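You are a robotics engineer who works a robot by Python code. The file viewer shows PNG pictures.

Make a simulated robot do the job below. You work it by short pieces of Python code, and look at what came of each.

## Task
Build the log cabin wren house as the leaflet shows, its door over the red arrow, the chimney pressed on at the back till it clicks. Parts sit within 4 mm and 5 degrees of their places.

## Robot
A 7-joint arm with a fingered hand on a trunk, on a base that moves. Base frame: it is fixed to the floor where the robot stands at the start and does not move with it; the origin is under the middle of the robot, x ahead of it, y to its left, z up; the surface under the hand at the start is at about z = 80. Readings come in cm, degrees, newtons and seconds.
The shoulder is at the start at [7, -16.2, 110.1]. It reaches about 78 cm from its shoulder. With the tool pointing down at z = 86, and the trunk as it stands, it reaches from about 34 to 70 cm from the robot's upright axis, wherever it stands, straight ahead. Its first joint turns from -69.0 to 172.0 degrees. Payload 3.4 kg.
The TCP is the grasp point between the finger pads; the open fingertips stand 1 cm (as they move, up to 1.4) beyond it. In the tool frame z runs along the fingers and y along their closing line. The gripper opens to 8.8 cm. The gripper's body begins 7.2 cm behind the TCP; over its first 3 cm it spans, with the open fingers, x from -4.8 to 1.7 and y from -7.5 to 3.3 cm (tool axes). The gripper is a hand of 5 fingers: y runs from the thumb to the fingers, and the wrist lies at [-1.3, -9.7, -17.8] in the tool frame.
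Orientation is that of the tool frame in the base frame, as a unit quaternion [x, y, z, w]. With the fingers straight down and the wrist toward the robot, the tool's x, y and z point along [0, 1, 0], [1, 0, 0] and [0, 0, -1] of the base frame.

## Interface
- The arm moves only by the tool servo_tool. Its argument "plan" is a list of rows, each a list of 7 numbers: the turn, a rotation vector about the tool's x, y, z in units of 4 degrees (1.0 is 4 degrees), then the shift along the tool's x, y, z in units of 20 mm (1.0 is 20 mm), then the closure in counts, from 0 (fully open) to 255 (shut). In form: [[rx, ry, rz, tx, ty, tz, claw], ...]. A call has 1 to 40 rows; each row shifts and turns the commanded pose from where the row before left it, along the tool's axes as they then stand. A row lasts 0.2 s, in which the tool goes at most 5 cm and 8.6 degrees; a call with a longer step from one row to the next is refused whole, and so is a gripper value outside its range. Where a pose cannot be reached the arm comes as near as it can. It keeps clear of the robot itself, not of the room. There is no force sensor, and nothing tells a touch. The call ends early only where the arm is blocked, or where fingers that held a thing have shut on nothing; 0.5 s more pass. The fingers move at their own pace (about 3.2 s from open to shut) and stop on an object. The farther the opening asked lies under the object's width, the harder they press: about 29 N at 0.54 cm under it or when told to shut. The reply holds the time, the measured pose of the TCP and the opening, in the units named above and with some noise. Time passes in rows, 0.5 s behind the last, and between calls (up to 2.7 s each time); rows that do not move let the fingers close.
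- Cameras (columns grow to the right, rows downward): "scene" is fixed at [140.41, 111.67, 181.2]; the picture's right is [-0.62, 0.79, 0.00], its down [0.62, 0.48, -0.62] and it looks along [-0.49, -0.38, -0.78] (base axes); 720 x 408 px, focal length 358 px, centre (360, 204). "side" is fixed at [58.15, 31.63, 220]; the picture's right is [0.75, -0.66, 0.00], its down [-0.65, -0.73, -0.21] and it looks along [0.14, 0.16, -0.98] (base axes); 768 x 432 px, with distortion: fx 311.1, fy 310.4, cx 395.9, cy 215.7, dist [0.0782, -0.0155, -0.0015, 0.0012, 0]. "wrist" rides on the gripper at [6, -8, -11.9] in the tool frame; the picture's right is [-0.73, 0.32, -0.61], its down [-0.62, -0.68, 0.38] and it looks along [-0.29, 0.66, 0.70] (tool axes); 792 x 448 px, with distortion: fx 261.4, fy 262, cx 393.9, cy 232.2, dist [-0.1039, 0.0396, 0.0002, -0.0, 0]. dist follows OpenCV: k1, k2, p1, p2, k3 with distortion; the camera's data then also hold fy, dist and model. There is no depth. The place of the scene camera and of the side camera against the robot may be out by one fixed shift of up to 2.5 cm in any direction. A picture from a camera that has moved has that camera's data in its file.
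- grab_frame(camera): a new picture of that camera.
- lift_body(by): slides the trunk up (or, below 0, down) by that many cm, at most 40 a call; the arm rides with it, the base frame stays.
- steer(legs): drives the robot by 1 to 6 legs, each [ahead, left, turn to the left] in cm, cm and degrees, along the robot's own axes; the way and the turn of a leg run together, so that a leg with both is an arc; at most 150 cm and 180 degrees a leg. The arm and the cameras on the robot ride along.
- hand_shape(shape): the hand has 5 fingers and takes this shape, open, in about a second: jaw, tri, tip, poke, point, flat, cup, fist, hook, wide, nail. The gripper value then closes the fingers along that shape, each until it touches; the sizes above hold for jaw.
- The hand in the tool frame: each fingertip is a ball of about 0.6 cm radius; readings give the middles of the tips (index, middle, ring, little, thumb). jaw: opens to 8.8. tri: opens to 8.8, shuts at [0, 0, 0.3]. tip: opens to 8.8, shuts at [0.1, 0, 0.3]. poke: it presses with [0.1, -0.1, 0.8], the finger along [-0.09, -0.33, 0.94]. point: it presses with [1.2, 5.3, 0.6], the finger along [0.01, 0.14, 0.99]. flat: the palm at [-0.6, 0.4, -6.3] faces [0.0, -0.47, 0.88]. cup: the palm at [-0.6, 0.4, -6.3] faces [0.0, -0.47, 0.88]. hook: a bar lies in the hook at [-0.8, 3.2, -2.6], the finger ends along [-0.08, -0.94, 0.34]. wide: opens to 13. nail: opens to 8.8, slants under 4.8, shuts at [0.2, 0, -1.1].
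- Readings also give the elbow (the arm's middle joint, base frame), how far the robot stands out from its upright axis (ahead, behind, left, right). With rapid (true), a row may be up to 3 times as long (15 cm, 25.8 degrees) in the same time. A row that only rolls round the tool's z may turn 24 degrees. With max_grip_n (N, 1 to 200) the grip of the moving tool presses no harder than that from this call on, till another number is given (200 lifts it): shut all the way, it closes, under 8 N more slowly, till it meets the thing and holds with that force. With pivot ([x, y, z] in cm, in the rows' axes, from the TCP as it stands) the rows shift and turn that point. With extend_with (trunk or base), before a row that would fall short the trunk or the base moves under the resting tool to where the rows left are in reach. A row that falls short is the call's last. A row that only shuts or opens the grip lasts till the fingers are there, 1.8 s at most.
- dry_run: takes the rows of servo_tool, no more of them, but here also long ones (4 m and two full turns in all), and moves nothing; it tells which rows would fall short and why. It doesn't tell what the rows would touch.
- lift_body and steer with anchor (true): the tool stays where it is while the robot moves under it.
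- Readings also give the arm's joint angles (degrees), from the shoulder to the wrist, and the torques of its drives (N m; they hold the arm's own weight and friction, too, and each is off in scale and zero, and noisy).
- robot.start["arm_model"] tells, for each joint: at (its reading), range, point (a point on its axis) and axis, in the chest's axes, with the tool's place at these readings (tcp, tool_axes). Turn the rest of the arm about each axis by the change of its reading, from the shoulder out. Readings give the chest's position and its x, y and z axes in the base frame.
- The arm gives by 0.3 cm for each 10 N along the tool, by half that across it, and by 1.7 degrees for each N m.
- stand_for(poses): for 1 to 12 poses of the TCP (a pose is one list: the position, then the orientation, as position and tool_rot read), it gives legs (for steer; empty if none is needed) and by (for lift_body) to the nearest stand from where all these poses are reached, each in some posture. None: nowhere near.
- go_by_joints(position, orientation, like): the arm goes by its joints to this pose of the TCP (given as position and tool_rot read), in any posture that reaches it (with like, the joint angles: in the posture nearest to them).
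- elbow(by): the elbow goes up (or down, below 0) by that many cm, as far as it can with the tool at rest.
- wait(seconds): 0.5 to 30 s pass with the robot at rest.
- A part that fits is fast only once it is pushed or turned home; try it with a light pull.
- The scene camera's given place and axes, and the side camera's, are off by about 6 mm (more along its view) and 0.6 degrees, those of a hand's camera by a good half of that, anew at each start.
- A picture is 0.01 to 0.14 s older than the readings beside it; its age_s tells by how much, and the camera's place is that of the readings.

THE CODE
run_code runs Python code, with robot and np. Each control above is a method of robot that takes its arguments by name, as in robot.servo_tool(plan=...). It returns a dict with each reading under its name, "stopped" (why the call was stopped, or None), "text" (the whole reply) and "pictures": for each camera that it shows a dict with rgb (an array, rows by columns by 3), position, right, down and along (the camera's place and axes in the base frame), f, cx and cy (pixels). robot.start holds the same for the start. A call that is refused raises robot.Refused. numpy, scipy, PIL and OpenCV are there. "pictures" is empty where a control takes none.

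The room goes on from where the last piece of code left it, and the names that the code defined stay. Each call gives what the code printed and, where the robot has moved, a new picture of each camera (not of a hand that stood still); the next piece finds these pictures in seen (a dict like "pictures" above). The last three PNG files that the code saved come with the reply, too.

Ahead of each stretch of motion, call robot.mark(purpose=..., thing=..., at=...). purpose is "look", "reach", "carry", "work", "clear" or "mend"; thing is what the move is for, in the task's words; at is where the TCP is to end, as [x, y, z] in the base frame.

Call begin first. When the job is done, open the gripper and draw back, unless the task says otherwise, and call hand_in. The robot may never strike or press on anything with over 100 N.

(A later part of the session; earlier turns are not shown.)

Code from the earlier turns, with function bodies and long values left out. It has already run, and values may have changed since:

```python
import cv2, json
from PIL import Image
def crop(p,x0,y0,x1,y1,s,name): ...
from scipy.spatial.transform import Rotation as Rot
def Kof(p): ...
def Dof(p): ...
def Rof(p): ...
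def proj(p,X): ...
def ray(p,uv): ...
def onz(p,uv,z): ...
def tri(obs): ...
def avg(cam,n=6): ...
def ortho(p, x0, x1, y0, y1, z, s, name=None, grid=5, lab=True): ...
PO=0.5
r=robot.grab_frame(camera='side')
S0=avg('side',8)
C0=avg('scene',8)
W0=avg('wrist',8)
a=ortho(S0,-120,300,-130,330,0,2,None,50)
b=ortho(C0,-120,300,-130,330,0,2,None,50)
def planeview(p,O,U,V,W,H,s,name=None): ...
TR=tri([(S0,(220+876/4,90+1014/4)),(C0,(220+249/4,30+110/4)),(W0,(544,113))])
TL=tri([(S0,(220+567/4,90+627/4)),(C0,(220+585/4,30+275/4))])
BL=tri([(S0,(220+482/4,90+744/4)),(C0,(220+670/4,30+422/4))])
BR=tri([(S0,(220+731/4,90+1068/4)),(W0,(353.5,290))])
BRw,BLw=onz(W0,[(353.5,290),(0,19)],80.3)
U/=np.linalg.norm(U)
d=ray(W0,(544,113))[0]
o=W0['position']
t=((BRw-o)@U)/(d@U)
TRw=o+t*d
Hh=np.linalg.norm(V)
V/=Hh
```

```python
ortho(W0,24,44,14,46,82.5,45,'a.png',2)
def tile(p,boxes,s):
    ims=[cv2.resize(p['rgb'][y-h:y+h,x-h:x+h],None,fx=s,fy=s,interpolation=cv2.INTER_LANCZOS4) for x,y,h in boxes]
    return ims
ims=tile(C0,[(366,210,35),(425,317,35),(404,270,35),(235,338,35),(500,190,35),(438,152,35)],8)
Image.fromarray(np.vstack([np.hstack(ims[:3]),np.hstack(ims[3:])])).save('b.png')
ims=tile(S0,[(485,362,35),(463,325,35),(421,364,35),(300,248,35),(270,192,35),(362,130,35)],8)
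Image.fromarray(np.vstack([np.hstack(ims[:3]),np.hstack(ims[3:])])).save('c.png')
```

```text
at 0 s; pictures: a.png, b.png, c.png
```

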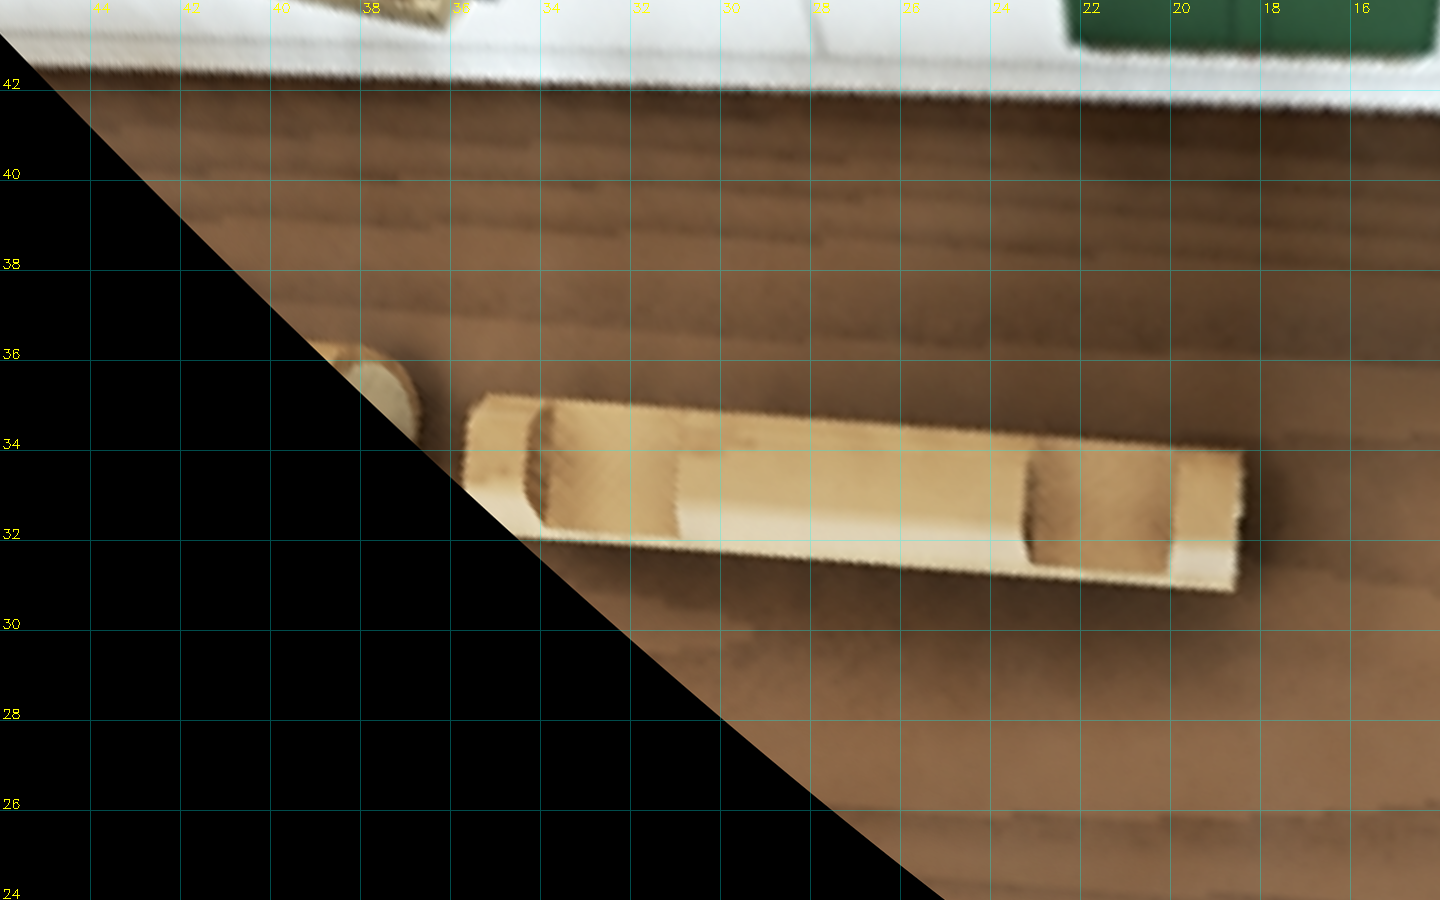

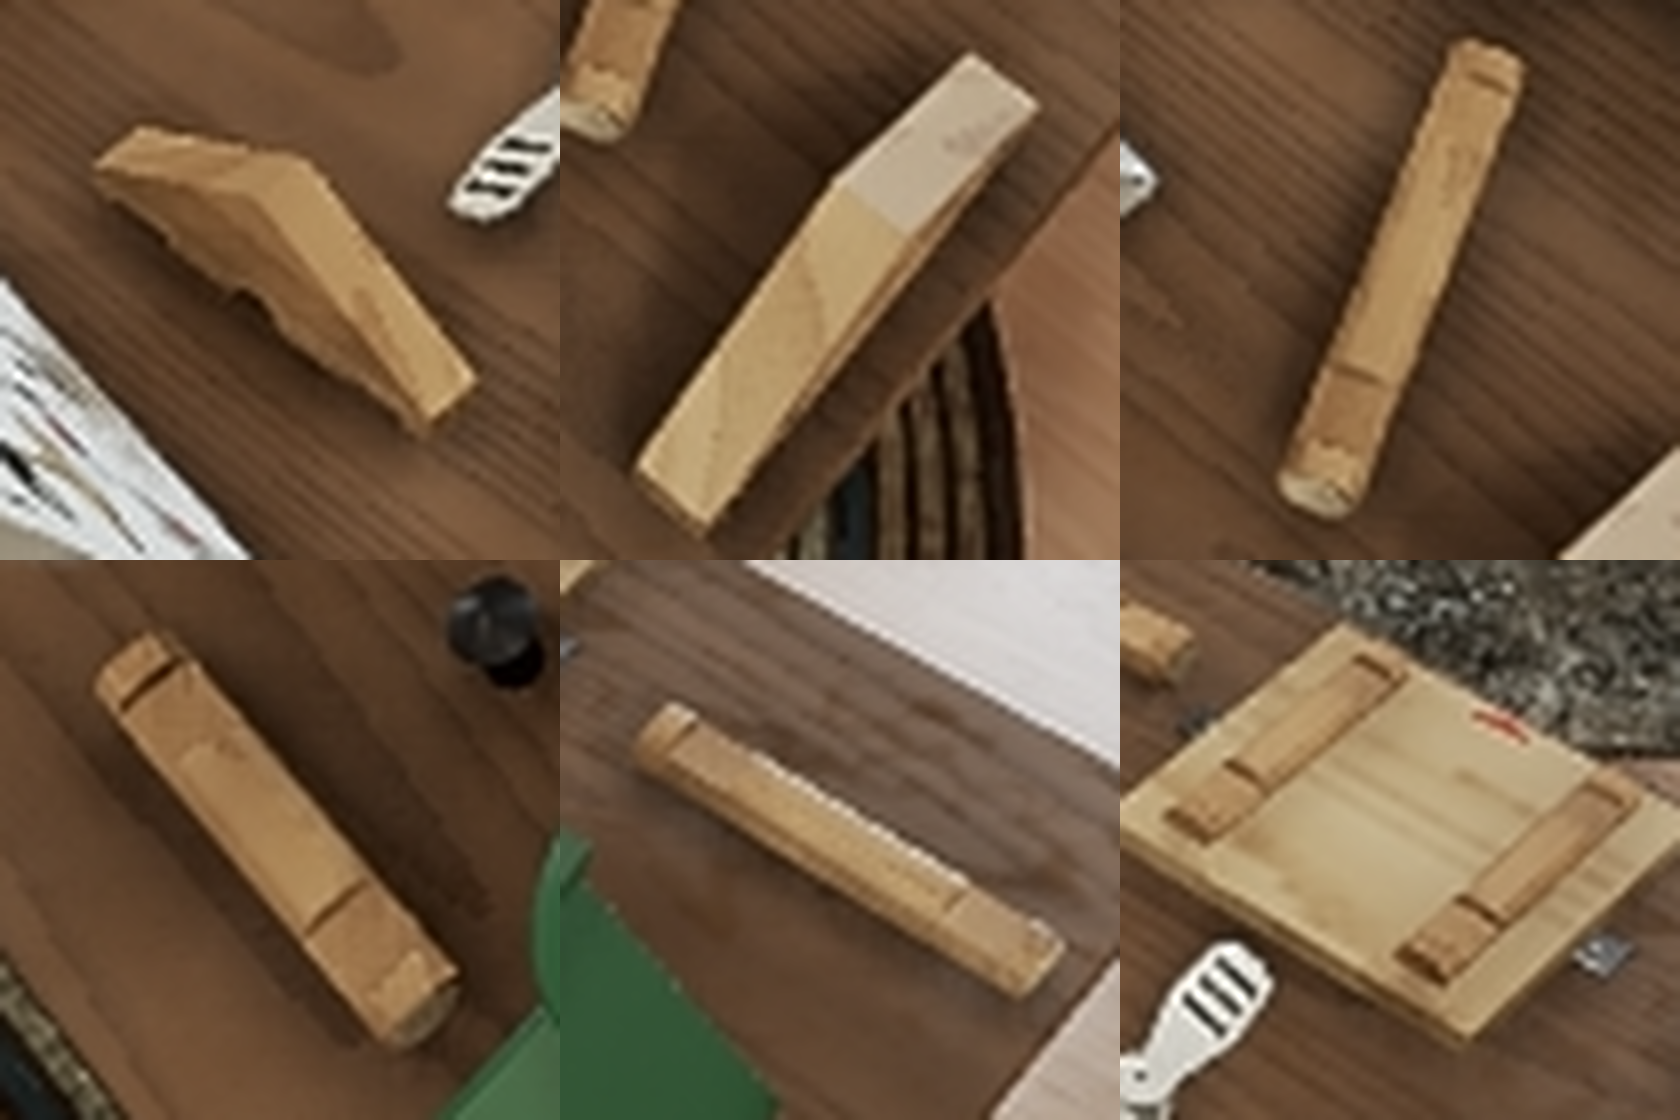

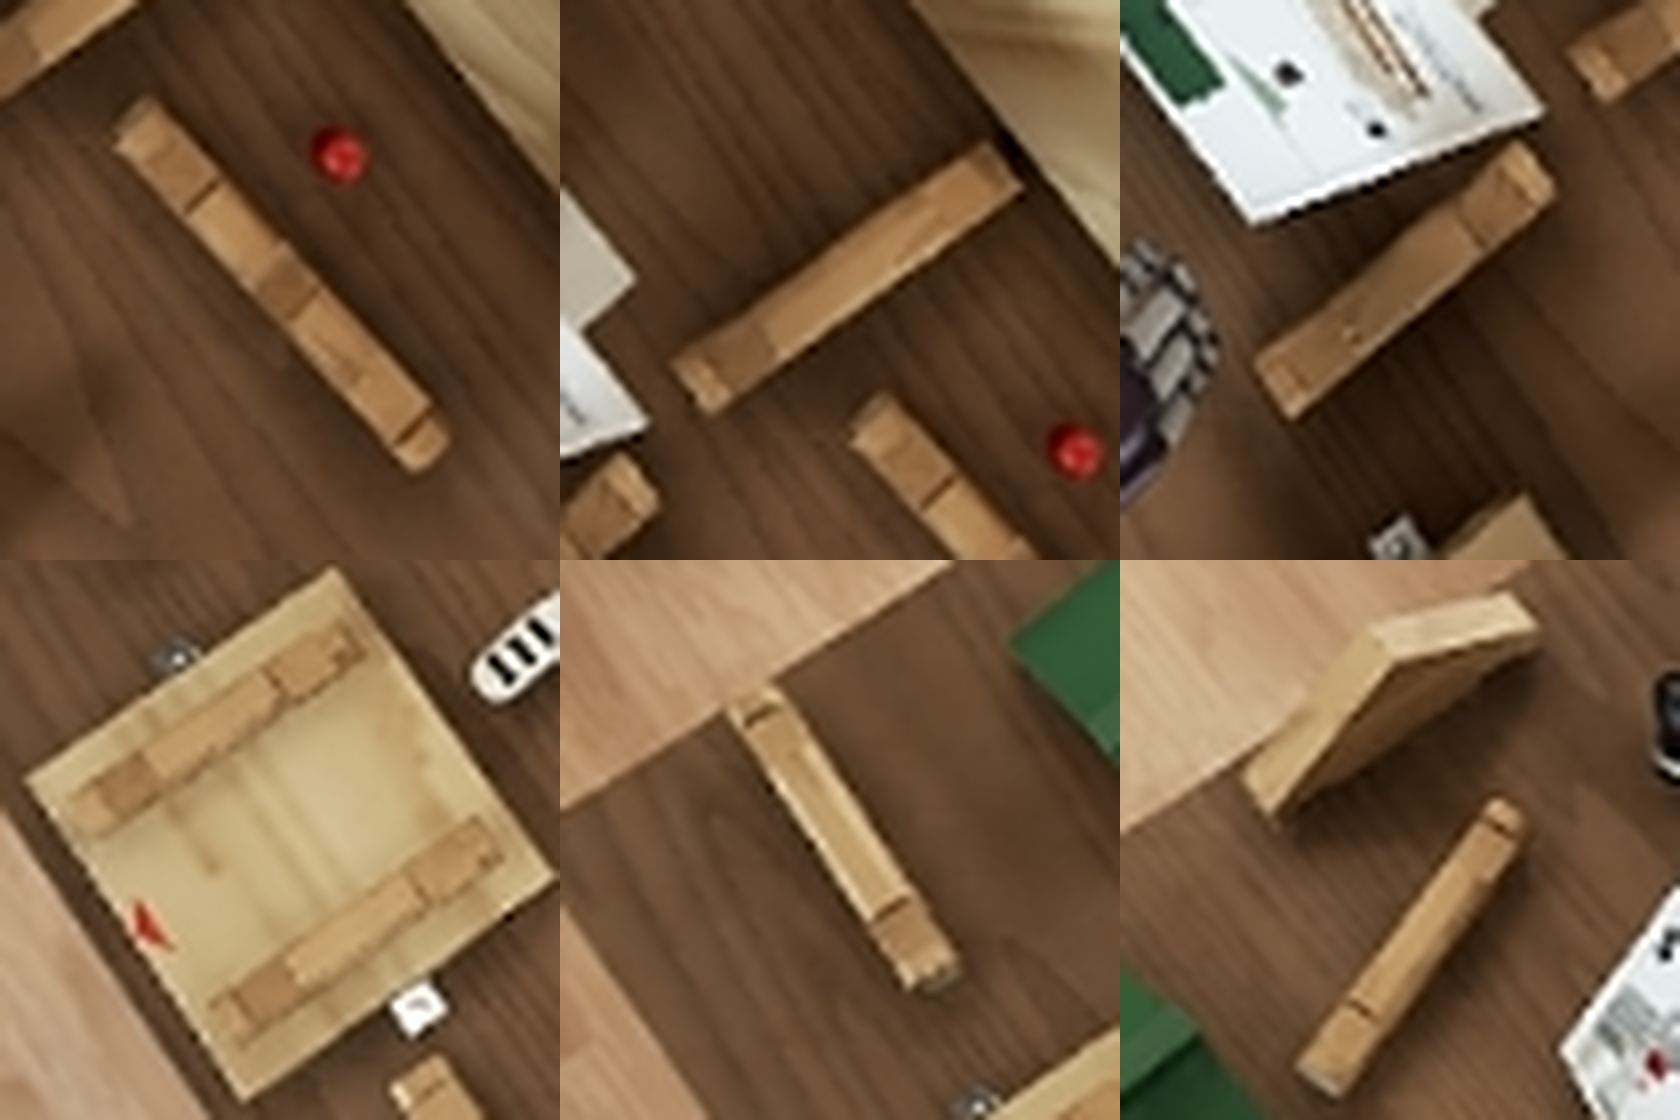

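```python
from scipy.optimize import least_squares
AM=robot.start['arm_model']
q0=np.array(AM['at']);AX=np.array(AM['axis']);AX/=np.linalg.norm(AX,axis=1,keepdims=True);PT=np.array(AM['point']);RG=np.array(AM['range'])
T0p=np.array(AM['tcp']);T0R=np.array(AM['tool_axes']).T
def rodr(a,t):
    K=np.array([[0,-a[2],a[1]],[a[2],0,-a[0]],[-a[1],a[0],0]]);return np.eye(3)+np.sin(t)*K+(1-np.cos(t))*K@K
def fk(q):
    R=np.eye(3);t=np.zeros(3);pts=[];axs=[]
    for i in range(7):
        pts.append(R@PT[i]+t);axs.append(R@AX[i])
        Ri=rodr(AX[i],np.radians(q[i]-q0[i]))
        t=R@(PT[i]-Ri@PT[i])+t;R=R@Ri
    return R@T0p+t,R@T0R,np.array(pts),np.array(axs)
def Rz(d): return rodr([0,0,1],np.radians(d))
RD=np.array([[0,1,0],[1,0,0],[0,0,-1.]]).T
def RY(yaw): return Rz(yaw)@RD     # yaw = heading of the tool's y (thumb -> fingers)
def ik(p,R,stand,qi=None,iters=120):
    # stand=(x,y,heading,chest z)
    Rc=Rz(stand[2]);pc=Rc.T@(np.array(p,float)-np.array([stand[0],stand[1],stand[3]]));Rl=Rc.T@R
    q=(q0 if qi is None else np.array(qi,float)).copy();mid=RG.mean(1);half=(RG[:,1]-RG[:,0])/2
    for it in range(iters):
        P,Q,pts,axs=fk(q)
        e=np.r_[pc-P,20*Rot.from_matrix(Rl@Q.T).as_rotvec()]
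        J=np.vstack([np.cross(axs,P-pts).T,20*axs.T])
        Ji=J.T@np.linalg.inv(J@J.T+1.0*np.eye(6))
        u=(q-mid)/half
        dq=Ji@e+((np.eye(7)-np.linalg.pinv(J)@J)@(-0.15*u**5) if it<iters-10 else 0)
        dq=np.degrees(dq);m=np.abs(dq).max()
        if m>12:dq*=12/m
        q=np.clip(q+dq,RG[:,0],RG[:,1])
    P,Q,pts,axs=fk(q)
    err=np.linalg.norm(np.r_[pc-P,20*Rot.from_matrix(Rl@Q.T).as_rotvec()])
    marg=np.minimum(q-RG[:,0],RG[:,1]-q).min()
    W=pts@Rc.T+np.array([stand[0],stand[1],stand[3]])
    return q,err,marg,W
np.set_printoptions(precision=2,suppress=True,linewidth=160)
ps=[robot.grab_frame(camera='wrist') for i in range(4)]
print(ps[0].keys())
for r in ps: print(r['pictures']['wrist']['position'],r['pictures']['wrist']['along']*100)
def test(stand,targets):
    print('stand',stand);q=q0
    for n,p,yaw in targets:
        q,e,m,W=ik(p,RY(yaw),stand,q)
        print('  %-8s'%n,q.round(0),'err %.2f marg %.0f'%(e,m),'elbow',W[3].round(0))
tg=[('F',(41.5,100.5,81.5),-4),('Fup',(41.5,100.5,92),-4),('back',(43,71,83),-4),('front',(32,72,83),-4),('frontup',(32,72,98),-4),('left',(38,78.5,85),86),('right',(37,64.5,85),86),('rightup',(37,64.5,95),86),('A',(33.5,47.5,81.5),-4)]
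for st in [(-10,85,0,110),(-15,85,0,110),(-15,85,0,120),(-10,80,0,125),(-15,70,20,120)]:
    test(st,tg)
```

```text
dict_keys(['stopped', 'text', 'taken', 'pictures'])
[ 27.23  18.02 110.12] [ 65.55 -28.96 -69.75]
[ 27.23  18.02 110.12] [ 65.55 -28.96 -69.75]
[ 27.23  18.02 110.12] [ 65.55 -28.96 -69.75]
[ 27.23  18.02 110.12] [ 65.55 -28.96 -69.75]
stand (-10, 85, 0, 110)
  F        [  94.  -10. -118.   78. -120.   68.  -73.] err 0.00 marg 13 elbow [ 27.  77. 111.]
  Fup      [ 111.   -9. -116.   83. -104.   68.  -78.] err 0.00 marg 13 elbow [ 26.  76. 120.]
  back     [  89.   45. -108.  110. -136.   64.  -95.] err 0.00 marg 17 elbow [ 21.  49. 109.]
  front    [  93.   50. -117.  136. -145.   77.  -77.] err 0.00 marg 4 elbow [ 19.  47. 110.]
  frontup  [ 127.   50. -118.  138. -112.   74.  -85.] err 0.00 marg 6 elbow [ 15.  47. 122.]
  left     [  63.   39.  -64.   94.  -87.   70. -172.] err 16.63 marg 0 elbow [ 20.  51. 100.]
  right    [  52.   48.  -41.   84.  -81.   81. -172.] err 24.83 marg 0 elbow [16. 47. 98.]
  rightup  [  67.   46.  -41.   75.  -70.   81. -172.] err 26.84 marg 0 elbow [ 19.  48. 103.]
  A        [  36.   87.  -57.  113. -128.   43. -133.] err 0.00 marg 31 elbow [  1.  38. 108.]
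stand (-15, 85, 0, 110)
  F        [  89.  -11. -114.   63. -120.   65.  -87.] err 0.00 marg 12 elbow [ 22.  77. 108.]
  Fup      [ 105.  -10. -114.   68. -105.   67.  -91.] err 0.00 marg 13 elbow [ 21.  77. 117.]
  back     [  89.   40. -107.   97. -131.   59. -103.] err 0.00 marg 22 elbow [ 17.  51. 109.]
  front    [  91.   48. -113.  125. -141.   71.  -84.] err 0.00 marg 10 elbow [ 15.  48. 110.]
  frontup  [ 122.   47. -116.  127. -112.   71.  -93.] err 0.00 marg 10 elbow [ 12.  48. 121.]
  left     [  66.   31.  -61.   76.  -87.   75. -172.] err 20.18 marg 0 elbow [ 18.  55. 100.]
  right    [  64.   37.  -47.   53.  -79.   81. -172.] err 31.08 marg 0 elbow [ 16.  52. 100.]
  rightup  [  83.   31.  -44.   14.  -68.   81. -172.] err 42.02 marg 0 elbow [ 20.  55. 108.]
  A        [  63.   79.  -80.  103. -123.   44. -138.] err 0.00 marg 34 elbow [ -0.  39. 107.]
stand (-15, 85, 0, 120)
  F        [  73.  -15. -113.   47. -132.   58.  -90.] err 0.00 marg 8 elbow [ 19.  79. 110.]
  Fup      [  90.  -11. -114.   64. -119.   65.  -87.] err 0.00 marg 12 elbow [ 22.  77. 119.]
  back     [  74.   36. -104.   86. -143.   52. -100.] err 0.00 marg 21 elbow [ 17.  53. 112.]
  front    [  69.   46. -105.  114. -157.   68.  -86.] err 0.00 marg 7 elbow [ 14.  49. 111.]
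  frontup  [ 103.   48. -115.  127. -132.   71.  -85.] err 0.00 marg 10 elbow [ 14.  48. 124.]
  left     [  98.   17. -147.   72. -164.  -34. -108.] err 5.67 marg 0 elbow [ 22.  61. 122.]
  right    [ 100.   32. -147.   68. -164.  -47. -117.] err 10.80 marg 0 elbow [ 19.  54. 122.]
  rightup  [ 119.   35. -147.   79. -164.  -52. -108.] err 16.52 marg 0 elbow [ 16.  52. 131.]
  A        [  53.   71.  -84.   92. -136.   31. -129.] err 0.00 marg 28 elbow [  2.  40. 113.]
stand (-10, 80, 0, 125)
  F        [  61.  -23. -113.   34. -140.   58.  -88.] err 3.52 marg 0 elbow [ 20.  78. 111.]
  Fup      [  82.  -20. -115.   60. -125.   68.  -80.] err 0.00 marg 3 elbow [ 25.  77. 120.]
  back     [  68.   31. -108.   91. -154.   58.  -85.] err 0.00 marg 10 elbow [ 23.  50. 114.]
  front    [  69.   34. -119.  115. -164.   74.  -67.] err 0.40 marg 0 elbow [ 22.  49. 114.]
  frontup  [ 101.   34. -126.  134. -142.   76.  -62.] err 0.00 marg 5 elbow [ 24.  49. 129.]
  left     [  93.   13. -147.   80. -162.  -19. -114.] err 2.48 marg 0 elbow [ 27.  58. 124.]
  right    [  95.   32. -147.   81. -164.  -30. -123.] err 7.56 marg 0 elbow [ 24.  49. 125.]
  rightup  [ 117.   34. -147.   96. -164.  -33. -113.] err 14.50 marg 0 elbow [ 22.  48. 135.]
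  A        [  16.   66.  -50.  101. -156.   40. -122.] err 0.00 marg 8 elbow [  3.  37. 111.]
stand (-15, 70, 20, 120)
  F        [  67.  -23. -111.    7. -121.   53. -101.] err 3.70 marg 0 elbow [ 15.  79. 108.]
  Fup      [  75.  -23. -100.    2. -112.   55. -130.] err 6.86 marg 0 elbow [ 17.  80. 113.]
  back     [ 170.   18.   30.    2.   17.   81. -157.] err 114.63 marg 0 elbow [  3.  48. 149.]
  front    [ 170.  -20.   17.    2.    4.   81. -172.] err 119.91 marg 0 elbow [ -4.  67. 149.]
  frontup  [ 170.  -23.  -12.    2.  -25.   81. -172.] err 106.75 marg 0 elbow [ -5.  70. 148.]
  left     [ 170.  -15.    0.    2.  -12.   81. -172.] err 115.31 marg 0 elbow [ -4.  66. 150.]
  right    [ 170.   -5.   -2.    2.  -14.   81. -172.] err 114.59 marg 0 elbow [ -2.  61. 151.]
  rightup  [ 170.   -8.   -7.    2.  -18.   81. -172.] err 105.33 marg 0 elbow [ -2.  63. 151.]
  A        [ 170.  -15.   -6.    2.  -15.   81. -172.] err 126.65 marg 0 elbow [ -4.  66. 150.]
at 0 s; pictures: none, as the robot has not moved
```

```python
# zero-configuration model
Pz,Qz,ptz,axz=fk(np.zeros(7));print(Pz,ptz,axz,sep='\n')
SH=ptz[1];WR=ptz[5];WT=Qz.T@(WR-Pz);print(WT)
def ang(a,u,v):
    u=u-a*(a@u);v=v-a*(a@v);return np.arctan2(a@np.cross(u,v),u@v)
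def dec3(R,a,b,c):
    # R = rot(a,t1) rot(b,t2) rot(c,t3), with a parallel to c at zero, b perpendicular
    out=[];v=R@c;s=np.sign(a@c)
    t=np.arccos(np.clip(s*(a@v),-1,1))
    for t2 in (t,-t):
        t1=ang(a,rodr(b,t2)@c,v)
        R3=(rodr(a,t1)@rodr(b,t2)).T@R
        out.append(np.degrees([t1,t2,ang(c,b,R3@b)]))
    return out
q4s=np.linspace(RG[3,0],RG[3,1],600)
W4=np.array([rodr(axz[3],np.radians(t))@(WR-ptz[3])+ptz[3]-SH for t in q4s]);D4=np.linalg.norm(W4,axis=1)
i4=D4.argmax();print('max reach',D4.max(),q4s[i4],'min',D4[-1])
def ikall(p,R,stand,step=6):
    Rc=Rz(stand[2]);o=np.array([stand[0],stand[1],stand[3]]);pc=Rc.T@(np.array(p,float)-o);Rl=Rc.T@R
    w=pc+Rl@WT-SH;d=np.linalg.norm(w)
    if d>D4[i4] or d<D4[-1]: return []
    q4=np.interp(-d,-D4[i4:],q4s[i4:]);R4=rodr(axz[3],np.radians(q4));w0=R4@(WR-ptz[3])+ptz[3]-SH
    u=w/d;u0=w0/np.linalg.norm(w0)
    e0=ptz[3]-SH;e0=e0-u0*(e0@u0);e0/=np.linalg.norm(e0)
    dn=np.array([0,0,-1.]);e=dn-u*(dn@u);e/=np.linalg.norm(e)
    B=np.c_[u,e,np.cross(u,e)]@np.c_[u0,e0,np.cross(u0,e0)].T
    sol=[]
    for sw in np.arange(-180,180,step):
        Rs=rodr(u,np.radians(-sw))@B
        for a in dec3(Rs,*axz[:3]):
            if (a<RG[:3,0]).any() or (a>RG[:3,1]).any(): continue
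            for b in dec3((Rs@R4).T@Rl@Qz.T,*axz[4:]):
                q=np.r_[a,q4,b];m=np.minimum(q-RG[:,0],RG[:,1]-q).min()
                if m>0: sol.append((m,sw,q,Rc@(SH+Rs@(ptz[3]-SH))+o))
    return sol
def test(stand,targets):
    print('stand',stand)
    for n,p,yaw in targets:
        s=ikall(p,RY(yaw) if np.isscalar(yaw) else yaw,stand)
        if not s: print('  %-8s none'%n);continue
        for sg in (1,-1):
            ss=[a for a in s if a[2][5]*sg>0]
            if ss:
                b=max(ss,key=lambda a:a[0]);print('  %-8s'%n,b[2].round(0),'marg %.0f sw %d'%b[:2],(min(a[1] for a in ss),max(a[1] for a in ss)),'elbow',b[3].round(0))
test((0,0,0,110.08),[('start',(35.13,12.06,98.39),0)])
for st in [(-10,85,0,110),(-10,70,0,115),(-10,60,0,115)]:
    test(st,tg)
```

```text
[  4.03 -14.88 -77.03]
[[  6.94  -9.46   0.01]
 [  6.94 -16.12   0.01]
 [  6.95 -16.12  -9.26]
 [  9.82 -16.12 -30.88]
 [  6.97 -16.12 -39.24]
 [  6.98 -16.13 -56.98]
 [  6.98 -16.14 -62.49]]
[[ 0. -1.  0.]
 [-1. -0. -0.]
 [ 0. -0. -1.]
 [ 0. -1.  0.]
 [ 0. -0. -1.]
 [ 0. -1.  0.]
 [ 0. -0. -1.]]
[ -1.26  -9.69 -17.79]
max reach 57.28577718260756 11.482470784641068 min 23.489301192132846
stand (0, 0, 0, 110.08)
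  start    [-64. -18. -80. 121.  96.  75. 166.] marg 2 sw -72 (np.int64(-72), np.int64(-66)) elbow [  1.  14. 107.]
  start    [-64. -18. -80. 121. -84. -75. -14.] marg 2 sw -72 (np.int64(-72), np.int64(-66)) elbow [  1.  14. 107.]
stand (-10, 85, 0, 110)
  F        [  23.   41.    0.   78.  126.   74. -163.] marg 7 sw -42 (np.int64(-66), np.int64(-30)) elbow [ 7. 92. 93.]
  F        [ 48.  16.   0.  78. -83. -44.   3.] marg 37 sw -90 (np.int64(-114), np.int64(-30)) elbow [  6.  98. 104.]
  Fup      [ 89.  11.   0.  83. -90. -53.   1.] marg 28 sw -90 (np.int64(-96), np.int64(-54)) elbow [  6.  99. 110.]
  back     [ 75.  39.   0. 110. 136.  64. 115.] marg 17 sw -90 (np.int64(-90), np.int64(174)) elbow [ 18.  91. 105.]
  back     [ 75.  39.   0. 110. -44. -64. -65.] marg 17 sw -90 (np.int64(-90), np.int64(174)) elbow [ 18.  91. 105.]
  front    [ -57.  110.   14.  136. -153.   53.  -36.] marg 8 sw 150 (np.int64(-90), np.int64(168)) elbow [ 23.  59. 124.]
  front    [-57. 110.  14. 136.  27. -53. 144.] marg 8 sw 150 (np.int64(-90), np.int64(168)) elbow [ 23.  59. 124.]
  frontup  [ -54.  140.   63.  138. -112.   75.  -85.] marg 6 sw 108 (np.int64(102), np.int64(174)) elbow [ 15.  47. 122.]
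  frontup  [-54. 140.  63. 138.  68. -75.  95.] marg 6 sw 108 (np.int64(102), np.int64(174)) elbow [ 15.  47. 122.]
  left     [-54.  90.  -2.  97.  62.  43.  41.] marg 12 sw -180 (np.int64(-180), np.int64(174)) elbow [ 24.  69. 125.]
  left     [ -54.   90.   -2.   97. -118.  -43. -139.] marg 12 sw -180 (np.int64(-180), np.int64(174)) elbow [ 24.  69. 125.]
  right    [-55. 114.  -1.  93.  34.  46.  47.] marg 11 sw 168 (np.int64(-180), np.int64(174)) elbow [ 22.  56. 124.]
  right    [ -55.  114.   -1.   93. -146.  -46. -133.] marg 11 sw 168 (np.int64(-180), np.int64(174)) elbow [ 22.  56. 124.]
  rightup  [-41. 115.  -1.  94.  23.  53.  62.] marg 25 sw 162 (np.int64(-180), np.int64(174)) elbow [ 17.  56. 129.]
  rightup  [ -42.  103.   -6.   94. -138.  -61. -132.] marg 20 sw -180 (np.int64(-180), np.int64(174)) elbow [ 19.  61. 130.]
  A        [-48. 126. -21. 113. 140.  26.   3.] marg 18 sw 174 (np.int64(-180), np.int64(174)) elbow [ 17.  50. 124.]
  A        [-44. 135. -16. 113. -24. -20. 160.] marg 12 sw 162 (np.int64(-180), np.int64(162)) elbow [ 14.  46. 124.]
stand (-10, 70, 0, 115)
  F        none
  Fup      none
  back     [ 64.  24.   0.  97. 127.  43. 139.] marg 33 sw -96 (np.int64(-96), np.int64(-48)) elbow [ 11.  81. 109.]
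  back     [ 64.  24.   0.  97. -53. -43. -41.] marg 38 sw -96 (np.int64(-96), np.int64(-30)) elbow [ 11.  81. 109.]
  front    [ 32.   7.   0. 119. 139.  42. 128.] marg 25 sw -102 (np.int64(-108), np.int64(-48)) elbow [  2.  84. 111.]
  front    [ 32.   7.   0. 119. -41. -42. -52.] marg 25 sw -102 (np.int64(-108), np.int64(-42)) elbow [  2.  84. 111.]
  frontup  [ -47.   95.   11.  127. -110.   56.  -51.] marg 17 sw 144 (np.int64(-84), np.int64(150)) elbow [ 21.  53. 135.]
  frontup  [-47.  95.  11. 127.  70. -56. 129.] marg 17 sw 144 (np.int64(-84), np.int64(150)) elbow [ 21.  53. 135.]
  left     none
  right    [-64.  93.   0.  96.  63.  35.  36.] marg 2 sw 174 (np.int64(162), np.int64(174)) elbow [ 26.  52. 126.]
  right    [ -64.   93.    0.   96. -117.  -35. -144.] marg 2 sw 174 (np.int64(162), np.int64(174)) elbow [ 26.  52. 126.]
  rightup  [-48.  93.   1. 101.  52.  40.  51.] marg 18 sw 174 (np.int64(126), np.int64(174)) elbow [ 22.  52. 134.]
  rightup  [ -48.   93.    1.  101. -128.  -40. -129.] marg 18 sw 174 (np.int64(126), np.int64(174)) elbow [ 22.  52. 134.]
  A        [-64. 113.   0. 125.  -2. -45. 162.] marg 2 sw 168 (np.int64(-168), np.int64(174)) elbow [ 24.  42. 125.]
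stand (-10, 60, 0, 115)
  F        none
  Fup      none
  back     [  23.   50.    0.   81.  135.   73. -166.] marg 6 sw -36 (np.int64(-120), np.int64(-18)) elbow [ 9. 64. 95.]
  back     [ 57.  20.   0.  81. -75. -37. -10.] marg 43 sw -96 (np.int64(-120), np.int64(-18)) elbow [  8.  72. 109.]
  front    [-22.   2.   0. 103. 113.  28. 159.] marg 13 sw -108 (np.int64(-108), np.int64(-36)) elbow [ -1.  75. 113.]
  front    [-21.  15.   0. 103. -66. -42. -11.] marg 38 sw -90 (np.int64(-108), np.int64(-36)) elbow [ -3.  74. 107.]
  frontup  [-59.   7.  -0. 110.  99.  59. 169.] marg 3 sw -84 (np.int64(-84), np.int64(-72)) elbow [ -4.  75. 113.]
  frontup  [-35.  10.  -0. 110. -79. -65. -10.] marg 16 sw -78 (np.int64(-84), np.int64(-60)) elbow [ -3.  75. 111.]
  left     [  59.   89.    0.   70. -111.   66.  153.] marg 15 sw 54 (np.int64(30), np.int64(54)) elbow [ 24.  47. 100.]
  left     [ 59.  89.   0.  70.  69. -66. -27.] marg 15 sw 54 (np.int64(30), np.int64(54)) elbow [ 24.  47. 100.]
  right    none
  rightup  [-51.  91.   0.  97.  40.  28.  72.] marg 15 sw 162 (np.int64(132), np.int64(162)) elbow [ 23.  45. 132.]
  rightup  [ -51.   91.    0.   97. -140.  -28. -108.] marg 15 sw 162 (np.int64(132), np.int64(162)) elbow [ 23.  45. 132.]
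  A        [ 44.  30.   0. 126. 155.  69. 112.] marg 9 sw -84 (np.int64(-90), np.int64(-54)) elbow [ 10.  69. 103.]
  A        [ 54.  29.   0. 126. -25. -66. -74.] marg 15 sw -90 (np.int64(-90), np.int64(168)) elbow [ 11.  69. 105.]
at 0 s; pictures: none, as the robot has not moved
```

```python
def crs(a,b): return np.array([a[1]*b[2]-a[2]*b[1],a[2]*b[0]-a[0]*b[2],a[0]*b[1]-a[1]*b[0]])
def ang(a,u,v):
    u=u-a*(a@u);v=v-a*(a@v);return np.arctan2(a@crs(u,v),u@v)
def dec3(R,a,b,c):
    v=R@c;ab=a@b;al=(ab*(b@c)-a@v)/(ab*ab-1);be=(ab*(a@v)-b@c)/(ab*ab-1);n=crs(a,b)
    g=np.sqrt(max(0,(1-al*al-be*be-2*al*be*ab)/(n@n)));out=[]
    for s in (1,-1):
        z=al*a+be*b+s*g*n;t2=ang(b,c,z);t1=ang(a,z,v)
        R3=(rodr(a,t1)@rodr(b,t2)).T@R
        out.append(np.degrees([t1,t2,ang(c,b,R3@b)]))
    return out
def test(stand,targets):
    print('stand',stand)
    for n,p,yaw in targets:
        s=[a for a in ikall(p,RY(yaw) if np.isscalar(yaw) else yaw,stand) if a[2][1]<90]
        if not s: print('  %-8s none'%n);continue
        for sg in (1,-1):
            ss=[a for a in s if a[2][5]*sg>0]
            if ss:
                b=max(ss,key=lambda a:a[0]);print('  %-8s'%n,b[2].round(0),'marg %.0f sw %d'%b[:2],'(%d..%d)'%(min(a[1] for a in ss),max(a[1] for a in ss)),'elbow',b[3].round(0))
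test((0,0,0,110.08),[('start',(35.13,12.06,98.39),0)])
for st in [(-10,85,0,110),(-10,70,0,115),(-10,60,0,115),(-5,50,30,115)]:
    test(st,tg)
```

```text
stand (0, 0, 0, 110.08)
  start    [ 139.   -7. -112.  121.  -92.   64.  -54.] marg 16 sw 144 (-180..174) elbow [ 28. -10. 132.]
  start    [ 139.   -7. -112.  121.   88.  -64.  126.] marg 16 sw 144 (-180..174) elbow [ 28. -10. 132.]
stand (-10, 85, 0, 110)
  F        [  96.  -11. -121.   78. -118.   66.  -72.] marg 12 sw 120 (96..150) elbow [ 27.  77. 112.]
  F        [  96.  -11. -121.   78.   62.  -66.  108.] marg 12 sw 120 (96..150) elbow [ 27.  77. 112.]
  Fup      [ 111.   -9. -117.   83. -104.   67.  -78.] marg 14 sw 126 (108..162) elbow [ 25.  76. 120.]
  Fup      [ 111.   -9. -117.   83.   76.  -67.  102.] marg 14 sw 126 (108..162) elbow [ 25.  76. 120.]
  back     [ 100.   41. -124.  110. -134.   57.  -87.] marg 23 sw 114 (78..132) elbow [ 22.  50. 113.]
  back     [ 100.   41. -124.  110.   46.  -57.   93.] marg 23 sw 114 (78..132) elbow [ 22.  50. 113.]
  front    [ 102.   46. -128.  136. -145.   72.  -69.] marg 8 sw 114 (102..132) elbow [ 20.  48. 113.]
  front    [ 102.   46. -128.  136.   35.  -72.  111.] marg 8 sw 114 (102..132) elbow [ 20.  48. 113.]
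  frontup  [ 126.   50. -117.  138. -112.   75.  -85.] marg 6 sw 108 (102..132) elbow [ 15.  47. 122.]
  frontup  [ 126.   50. -117.  138.   68.  -75.   95.] marg 6 sw 108 (102..132) elbow [ 15.  47. 122.]
  left     [  91.   43. -106.   97.  -64.   45.  134.] marg 36 sw 102 (60..138) elbow [ 22.  50. 110.]
  left     [  91.   43. -106.   97.  116.  -45.  -46.] marg 36 sw 102 (60..132) elbow [ 22.  50. 110.]
  right    [  99.   58. -117.   93.  -49.   52.  108.] marg 29 sw 108 (-144..126) elbow [ 15.  44. 112.]
  right    [  99.   58. -117.   93.  131.  -52.  -72.] marg 29 sw 108 (-144..126) elbow [ 15.  44. 112.]
  rightup  [ 118.   58. -126.   94.  -41.   60.  112.] marg 21 sw 108 (-150..120) elbow [ 14.  44. 117.]
  rightup  [ 118.   58. -126.   94.  139.  -60.  -68.] marg 21 sw 108 (-150..120) elbow [ 14.  44. 117.]
  A        [   2.   84.  -19.  113. -127.   47. -138.] marg 31 sw 96 (-156..108) elbow [ -0.  38. 106.]
  A        [  2.  84. -19. 113.  53. -47.  42.] marg 31 sw 96 (-156..108) elbow [ -0.  38. 106.]
stand (-10, 70, 0, 115)
  F        none
  Fup      none
  back     [  95.   12. -126.   97. -133.   61.  -69.] marg 20 sw 120 (84..144) elbow [ 28.  50. 116.]
  back     [  95.   12. -126.   97.   47.  -61.  111.] marg 20 sw 120 (84..144) elbow [ 28.  50. 116.]
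  front    [ 103.    3. -137.  119. -136.   68.  -40.] marg 10 sw 132 (114..144) elbow [ 28.  54. 120.]
  front    [ 103.    3. -137.  119.   44.  -68.  140.] marg 10 sw 132 (114..144) elbow [ 28.  54. 120.]
  frontup  [ 129.    8. -127.  127. -111.   62.  -53.] marg 17 sw 138 (120..168) elbow [ 22.  52. 133.]
  frontup  [ 129.    8. -127.  127.   69.  -62.  127.] marg 17 sw 138 (120..168) elbow [ 22.  52. 133.]
  left     [  92.   15. -119.   85.  -63.   28.  146.] marg 26 sw 114 (42..144) elbow [ 27.  48. 115.]
  left     [  81.   19. -101.   85.   99.  -41.  -27.] marg 40 sw 96 (42..132) elbow [ 27.  46. 110.]
  right    [  84.   41. -106.   96.  -70.   40.  135.] marg 37 sw 102 (54..138) elbow [ 22.  36. 112.]
  right    [  84.   41. -106.   96.  110.  -40.  -45.] marg 41 sw 102 (54..132) elbow [ 22.  36. 112.]
  rightup  [ 104.   41. -114.  101.  -57.   43.  136.] marg 33 sw 108 (66..138) elbow [ 21.  35. 120.]
  rightup  [  99.   43. -107.  101.  118.  -47.  -40.] marg 34 sw 102 (66..132) elbow [ 21.  35. 118.]
  A        [  34.   64.  -59.  125. -154.   68. -113.] marg 10 sw 84 (54..126) elbow [  7.  27. 103.]
  A        [  69.   67. -102.  125.   25.  -61.   84.] marg 19 sw 102 (54..126) elbow [ 11.  27. 109.]
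stand (-10, 60, 0, 115)
  F        none
  Fup      none
  back     [  92.   -5. -124.   81. -124.   62.  -71.] marg 18 sw 120 (84..150) elbow [ 28.  49. 115.]
  back     [  92.   -5. -124.   81.   56.  -62.  109.] marg 18 sw 120 (84..150) elbow [ 28.  49. 115.]
  front    [  99.  -11. -128.  103. -125.   71.  -46.] marg 10 sw 126 (114..144) elbow [ 27.  52. 118.]
  front    [  99.  -11. -128.  103.   55.  -71.  134.] marg 10 sw 126 (114..144) elbow [ 27.  52. 118.]
  frontup  [ 125.   -7. -120.  110. -101.   65.  -56.] marg 16 sw 138 (120..168) elbow [ 22.  50. 131.]
  frontup  [ 125.   -7. -120.  110.   79.  -65.  124.] marg 16 sw 138 (120..168) elbow [ 22.  50. 131.]
  left     [  90.   -2. -118.   70.  -60.   30.  149.] marg 21 sw 114 (30..150) elbow [ 28.  47. 114.]
  left     [ 75.   2. -92.  70.  90. -48. -23.] marg 25 sw 84 (30..132) elbow [ 27.  46. 107.]
  right    [  93.   22. -120.   92.  -65.   28.  145.] marg 27 sw 114 (48..144) elbow [ 26.  34. 115.]
  right    [  81.   27. -101.   92.   98.  -41.  -28.] marg 40 sw 96 (48..132) elbow [ 25.  33. 110.]
  rightup  [ 109.   23. -122.   97.  -50.   31.  143.] marg 25 sw 120 (60..144) elbow [ 25.  34. 123.]
  rightup  [  97.   28. -104.   97.  110.  -44.  -25.] marg 37 sw 102 (60..132) elbow [ 25.  32. 118.]
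  A        [  90.   42. -128.  126. -154.   69.  -68.] marg 10 sw 114 (84..132) elbow [ 21.  25. 113.]
  A        [  95.   39. -134.  126.   25.  -67.  118.] marg 13 sw 120 (84..132) elbow [ 22.  26. 115.]
stand (-5, 50, 30, 115)
  F        none
  Fup      none
  back     [ 101.   10. -137.   98. -119.   67.  -44.] marg 10 sw 132 (114..144) elbow [ 37.  52. 119.]
  back     [ 101.   10. -137.   98.   61.  -67.  136.] marg 10 sw 132 (114..144) elbow [ 37.  52. 119.]
  front    [ 106.   -6. -138.  111. -113.   71.  -23.] marg 9 sw 138 (126..150) elbow [ 33.  59. 121.]
  front    [ 106.   -6. -138.  111.   67.  -71.  157.] marg 9 sw 138 (126..150) elbow [ 33.  59. 121.]
  frontup  [ 134.   -3. -133.  118.  -89.   64.  -38.] marg 14 sw 150 (132..174) elbow [ 27.  54. 135.]
  frontup  [ 134.   -3. -133.  118.   91.  -64.  142.] marg 14 sw 150 (132..174) elbow [ 27.  54. 135.]
  left     [  97.   21. -126.   94. -106.   22. -149.] marg 21 sw 120 (36..144) elbow [ 39.  47. 117.]
  left     [  81.   27. -101.   94.   69.  -39.   19.] marg 42 sw 96 (36..144) elbow [ 39.  43. 110.]
  right    [  97.   48. -126.  118. -122.   26. -149.] marg 21 sw 114 (48..132) elbow [ 39.  32. 116.]
  right    [ 60.  53. -79. 118.  63. -50.  10.] marg 26 sw 84 (48..132) elbow [ 36.  29. 105.]
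  rightup  [ 116.   49. -128.  123.  -98.   30. -160.] marg 12 sw 114 (72..126) elbow [ 38.  31. 123.]
  rightup  [ 77.  56. -79. 123.  77. -58.  13.] marg 21 sw 84 (60..126) elbow [ 38.  29. 111.]
  A        none
at 0 s; pictures: none, as the robot has not moved
```

```python
def cropg(p,x0,y0,x1,y1,s,name=None,step=10,pts=None,lines=None):
    im=p['rgb'] if isinstance(p,dict) else p
    x0=max(0,int(x0));y0=max(0,int(y0));x1=min(im.shape[1],int(x1));y1=min(im.shape[0],int(y1))
    c=cv2.resize(im[y0:y1,x0:x1],None,fx=s,fy=s,interpolation=cv2.INTER_CUBIC)
    if step:
        for x in range(-(-x0//step)*step,x1,step):
            X=int((x-x0)*s);cv2.line(c,(X,0),(X,8),(255,255,0),1);cv2.putText(c,str(x),(X+2,20),0,.4,(255,255,0),1)
        for y in range(-(-y0//step)*step,y1,step):
            Y=int((y-y0)*s);cv2.line(c,(0,Y),(8,Y),(255,255,0),1);cv2.putText(c,str(y),(10,Y+4),0,.4,(255,255,0),1)
    f=lambda uv:(((np.array(uv)+(.5-PO)-[x0,y0])*s-.5)*16).round().astype(np.int32)
    if pts is not None:
        for uv in f(pts): cv2.circle(c,tuple(int(a) for a in uv),48,(255,0,0),1,cv2.LINE_AA,4)
    for L,col in (lines or []):
        L=np.array(L)
        if np.abs(L).max()<5000: cv2.polylines(c,[f(L)],False,col,1,cv2.LINE_AA,4)
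    if name: Image.fromarray(c).save(name)
    return c
cropg(C0,230,0,410,130,8,'a.png')
cropg(S0,290,330,490,432,8,'b.png')
tips=np.array(robot.start['fingertips']);R0=Rot.from_quat(robot.start['tool_rot']).as_matrix();p0=np.array(robot.start['position'])
cropg(W0,300,150,620,448,4,'c.png',20,pts=proj(W0,tips@R0.T+p0))
print(proj(S0,tips@R0.T+p0),proj(C0,tips@R0.T+p0))
```

```text
[[393.57 359.39]
 [396.31 362.19]
 [398.89 365.86]
 [400.92 370.63]
 [373.22 381.59]] [[322.66  67.48]
 [320.13  66.7 ]
 [317.65  64.94]
 [315.38  60.08]
 [337.05  57.06]]
at 0 s; pictures: a.png, b.png, c.png
```

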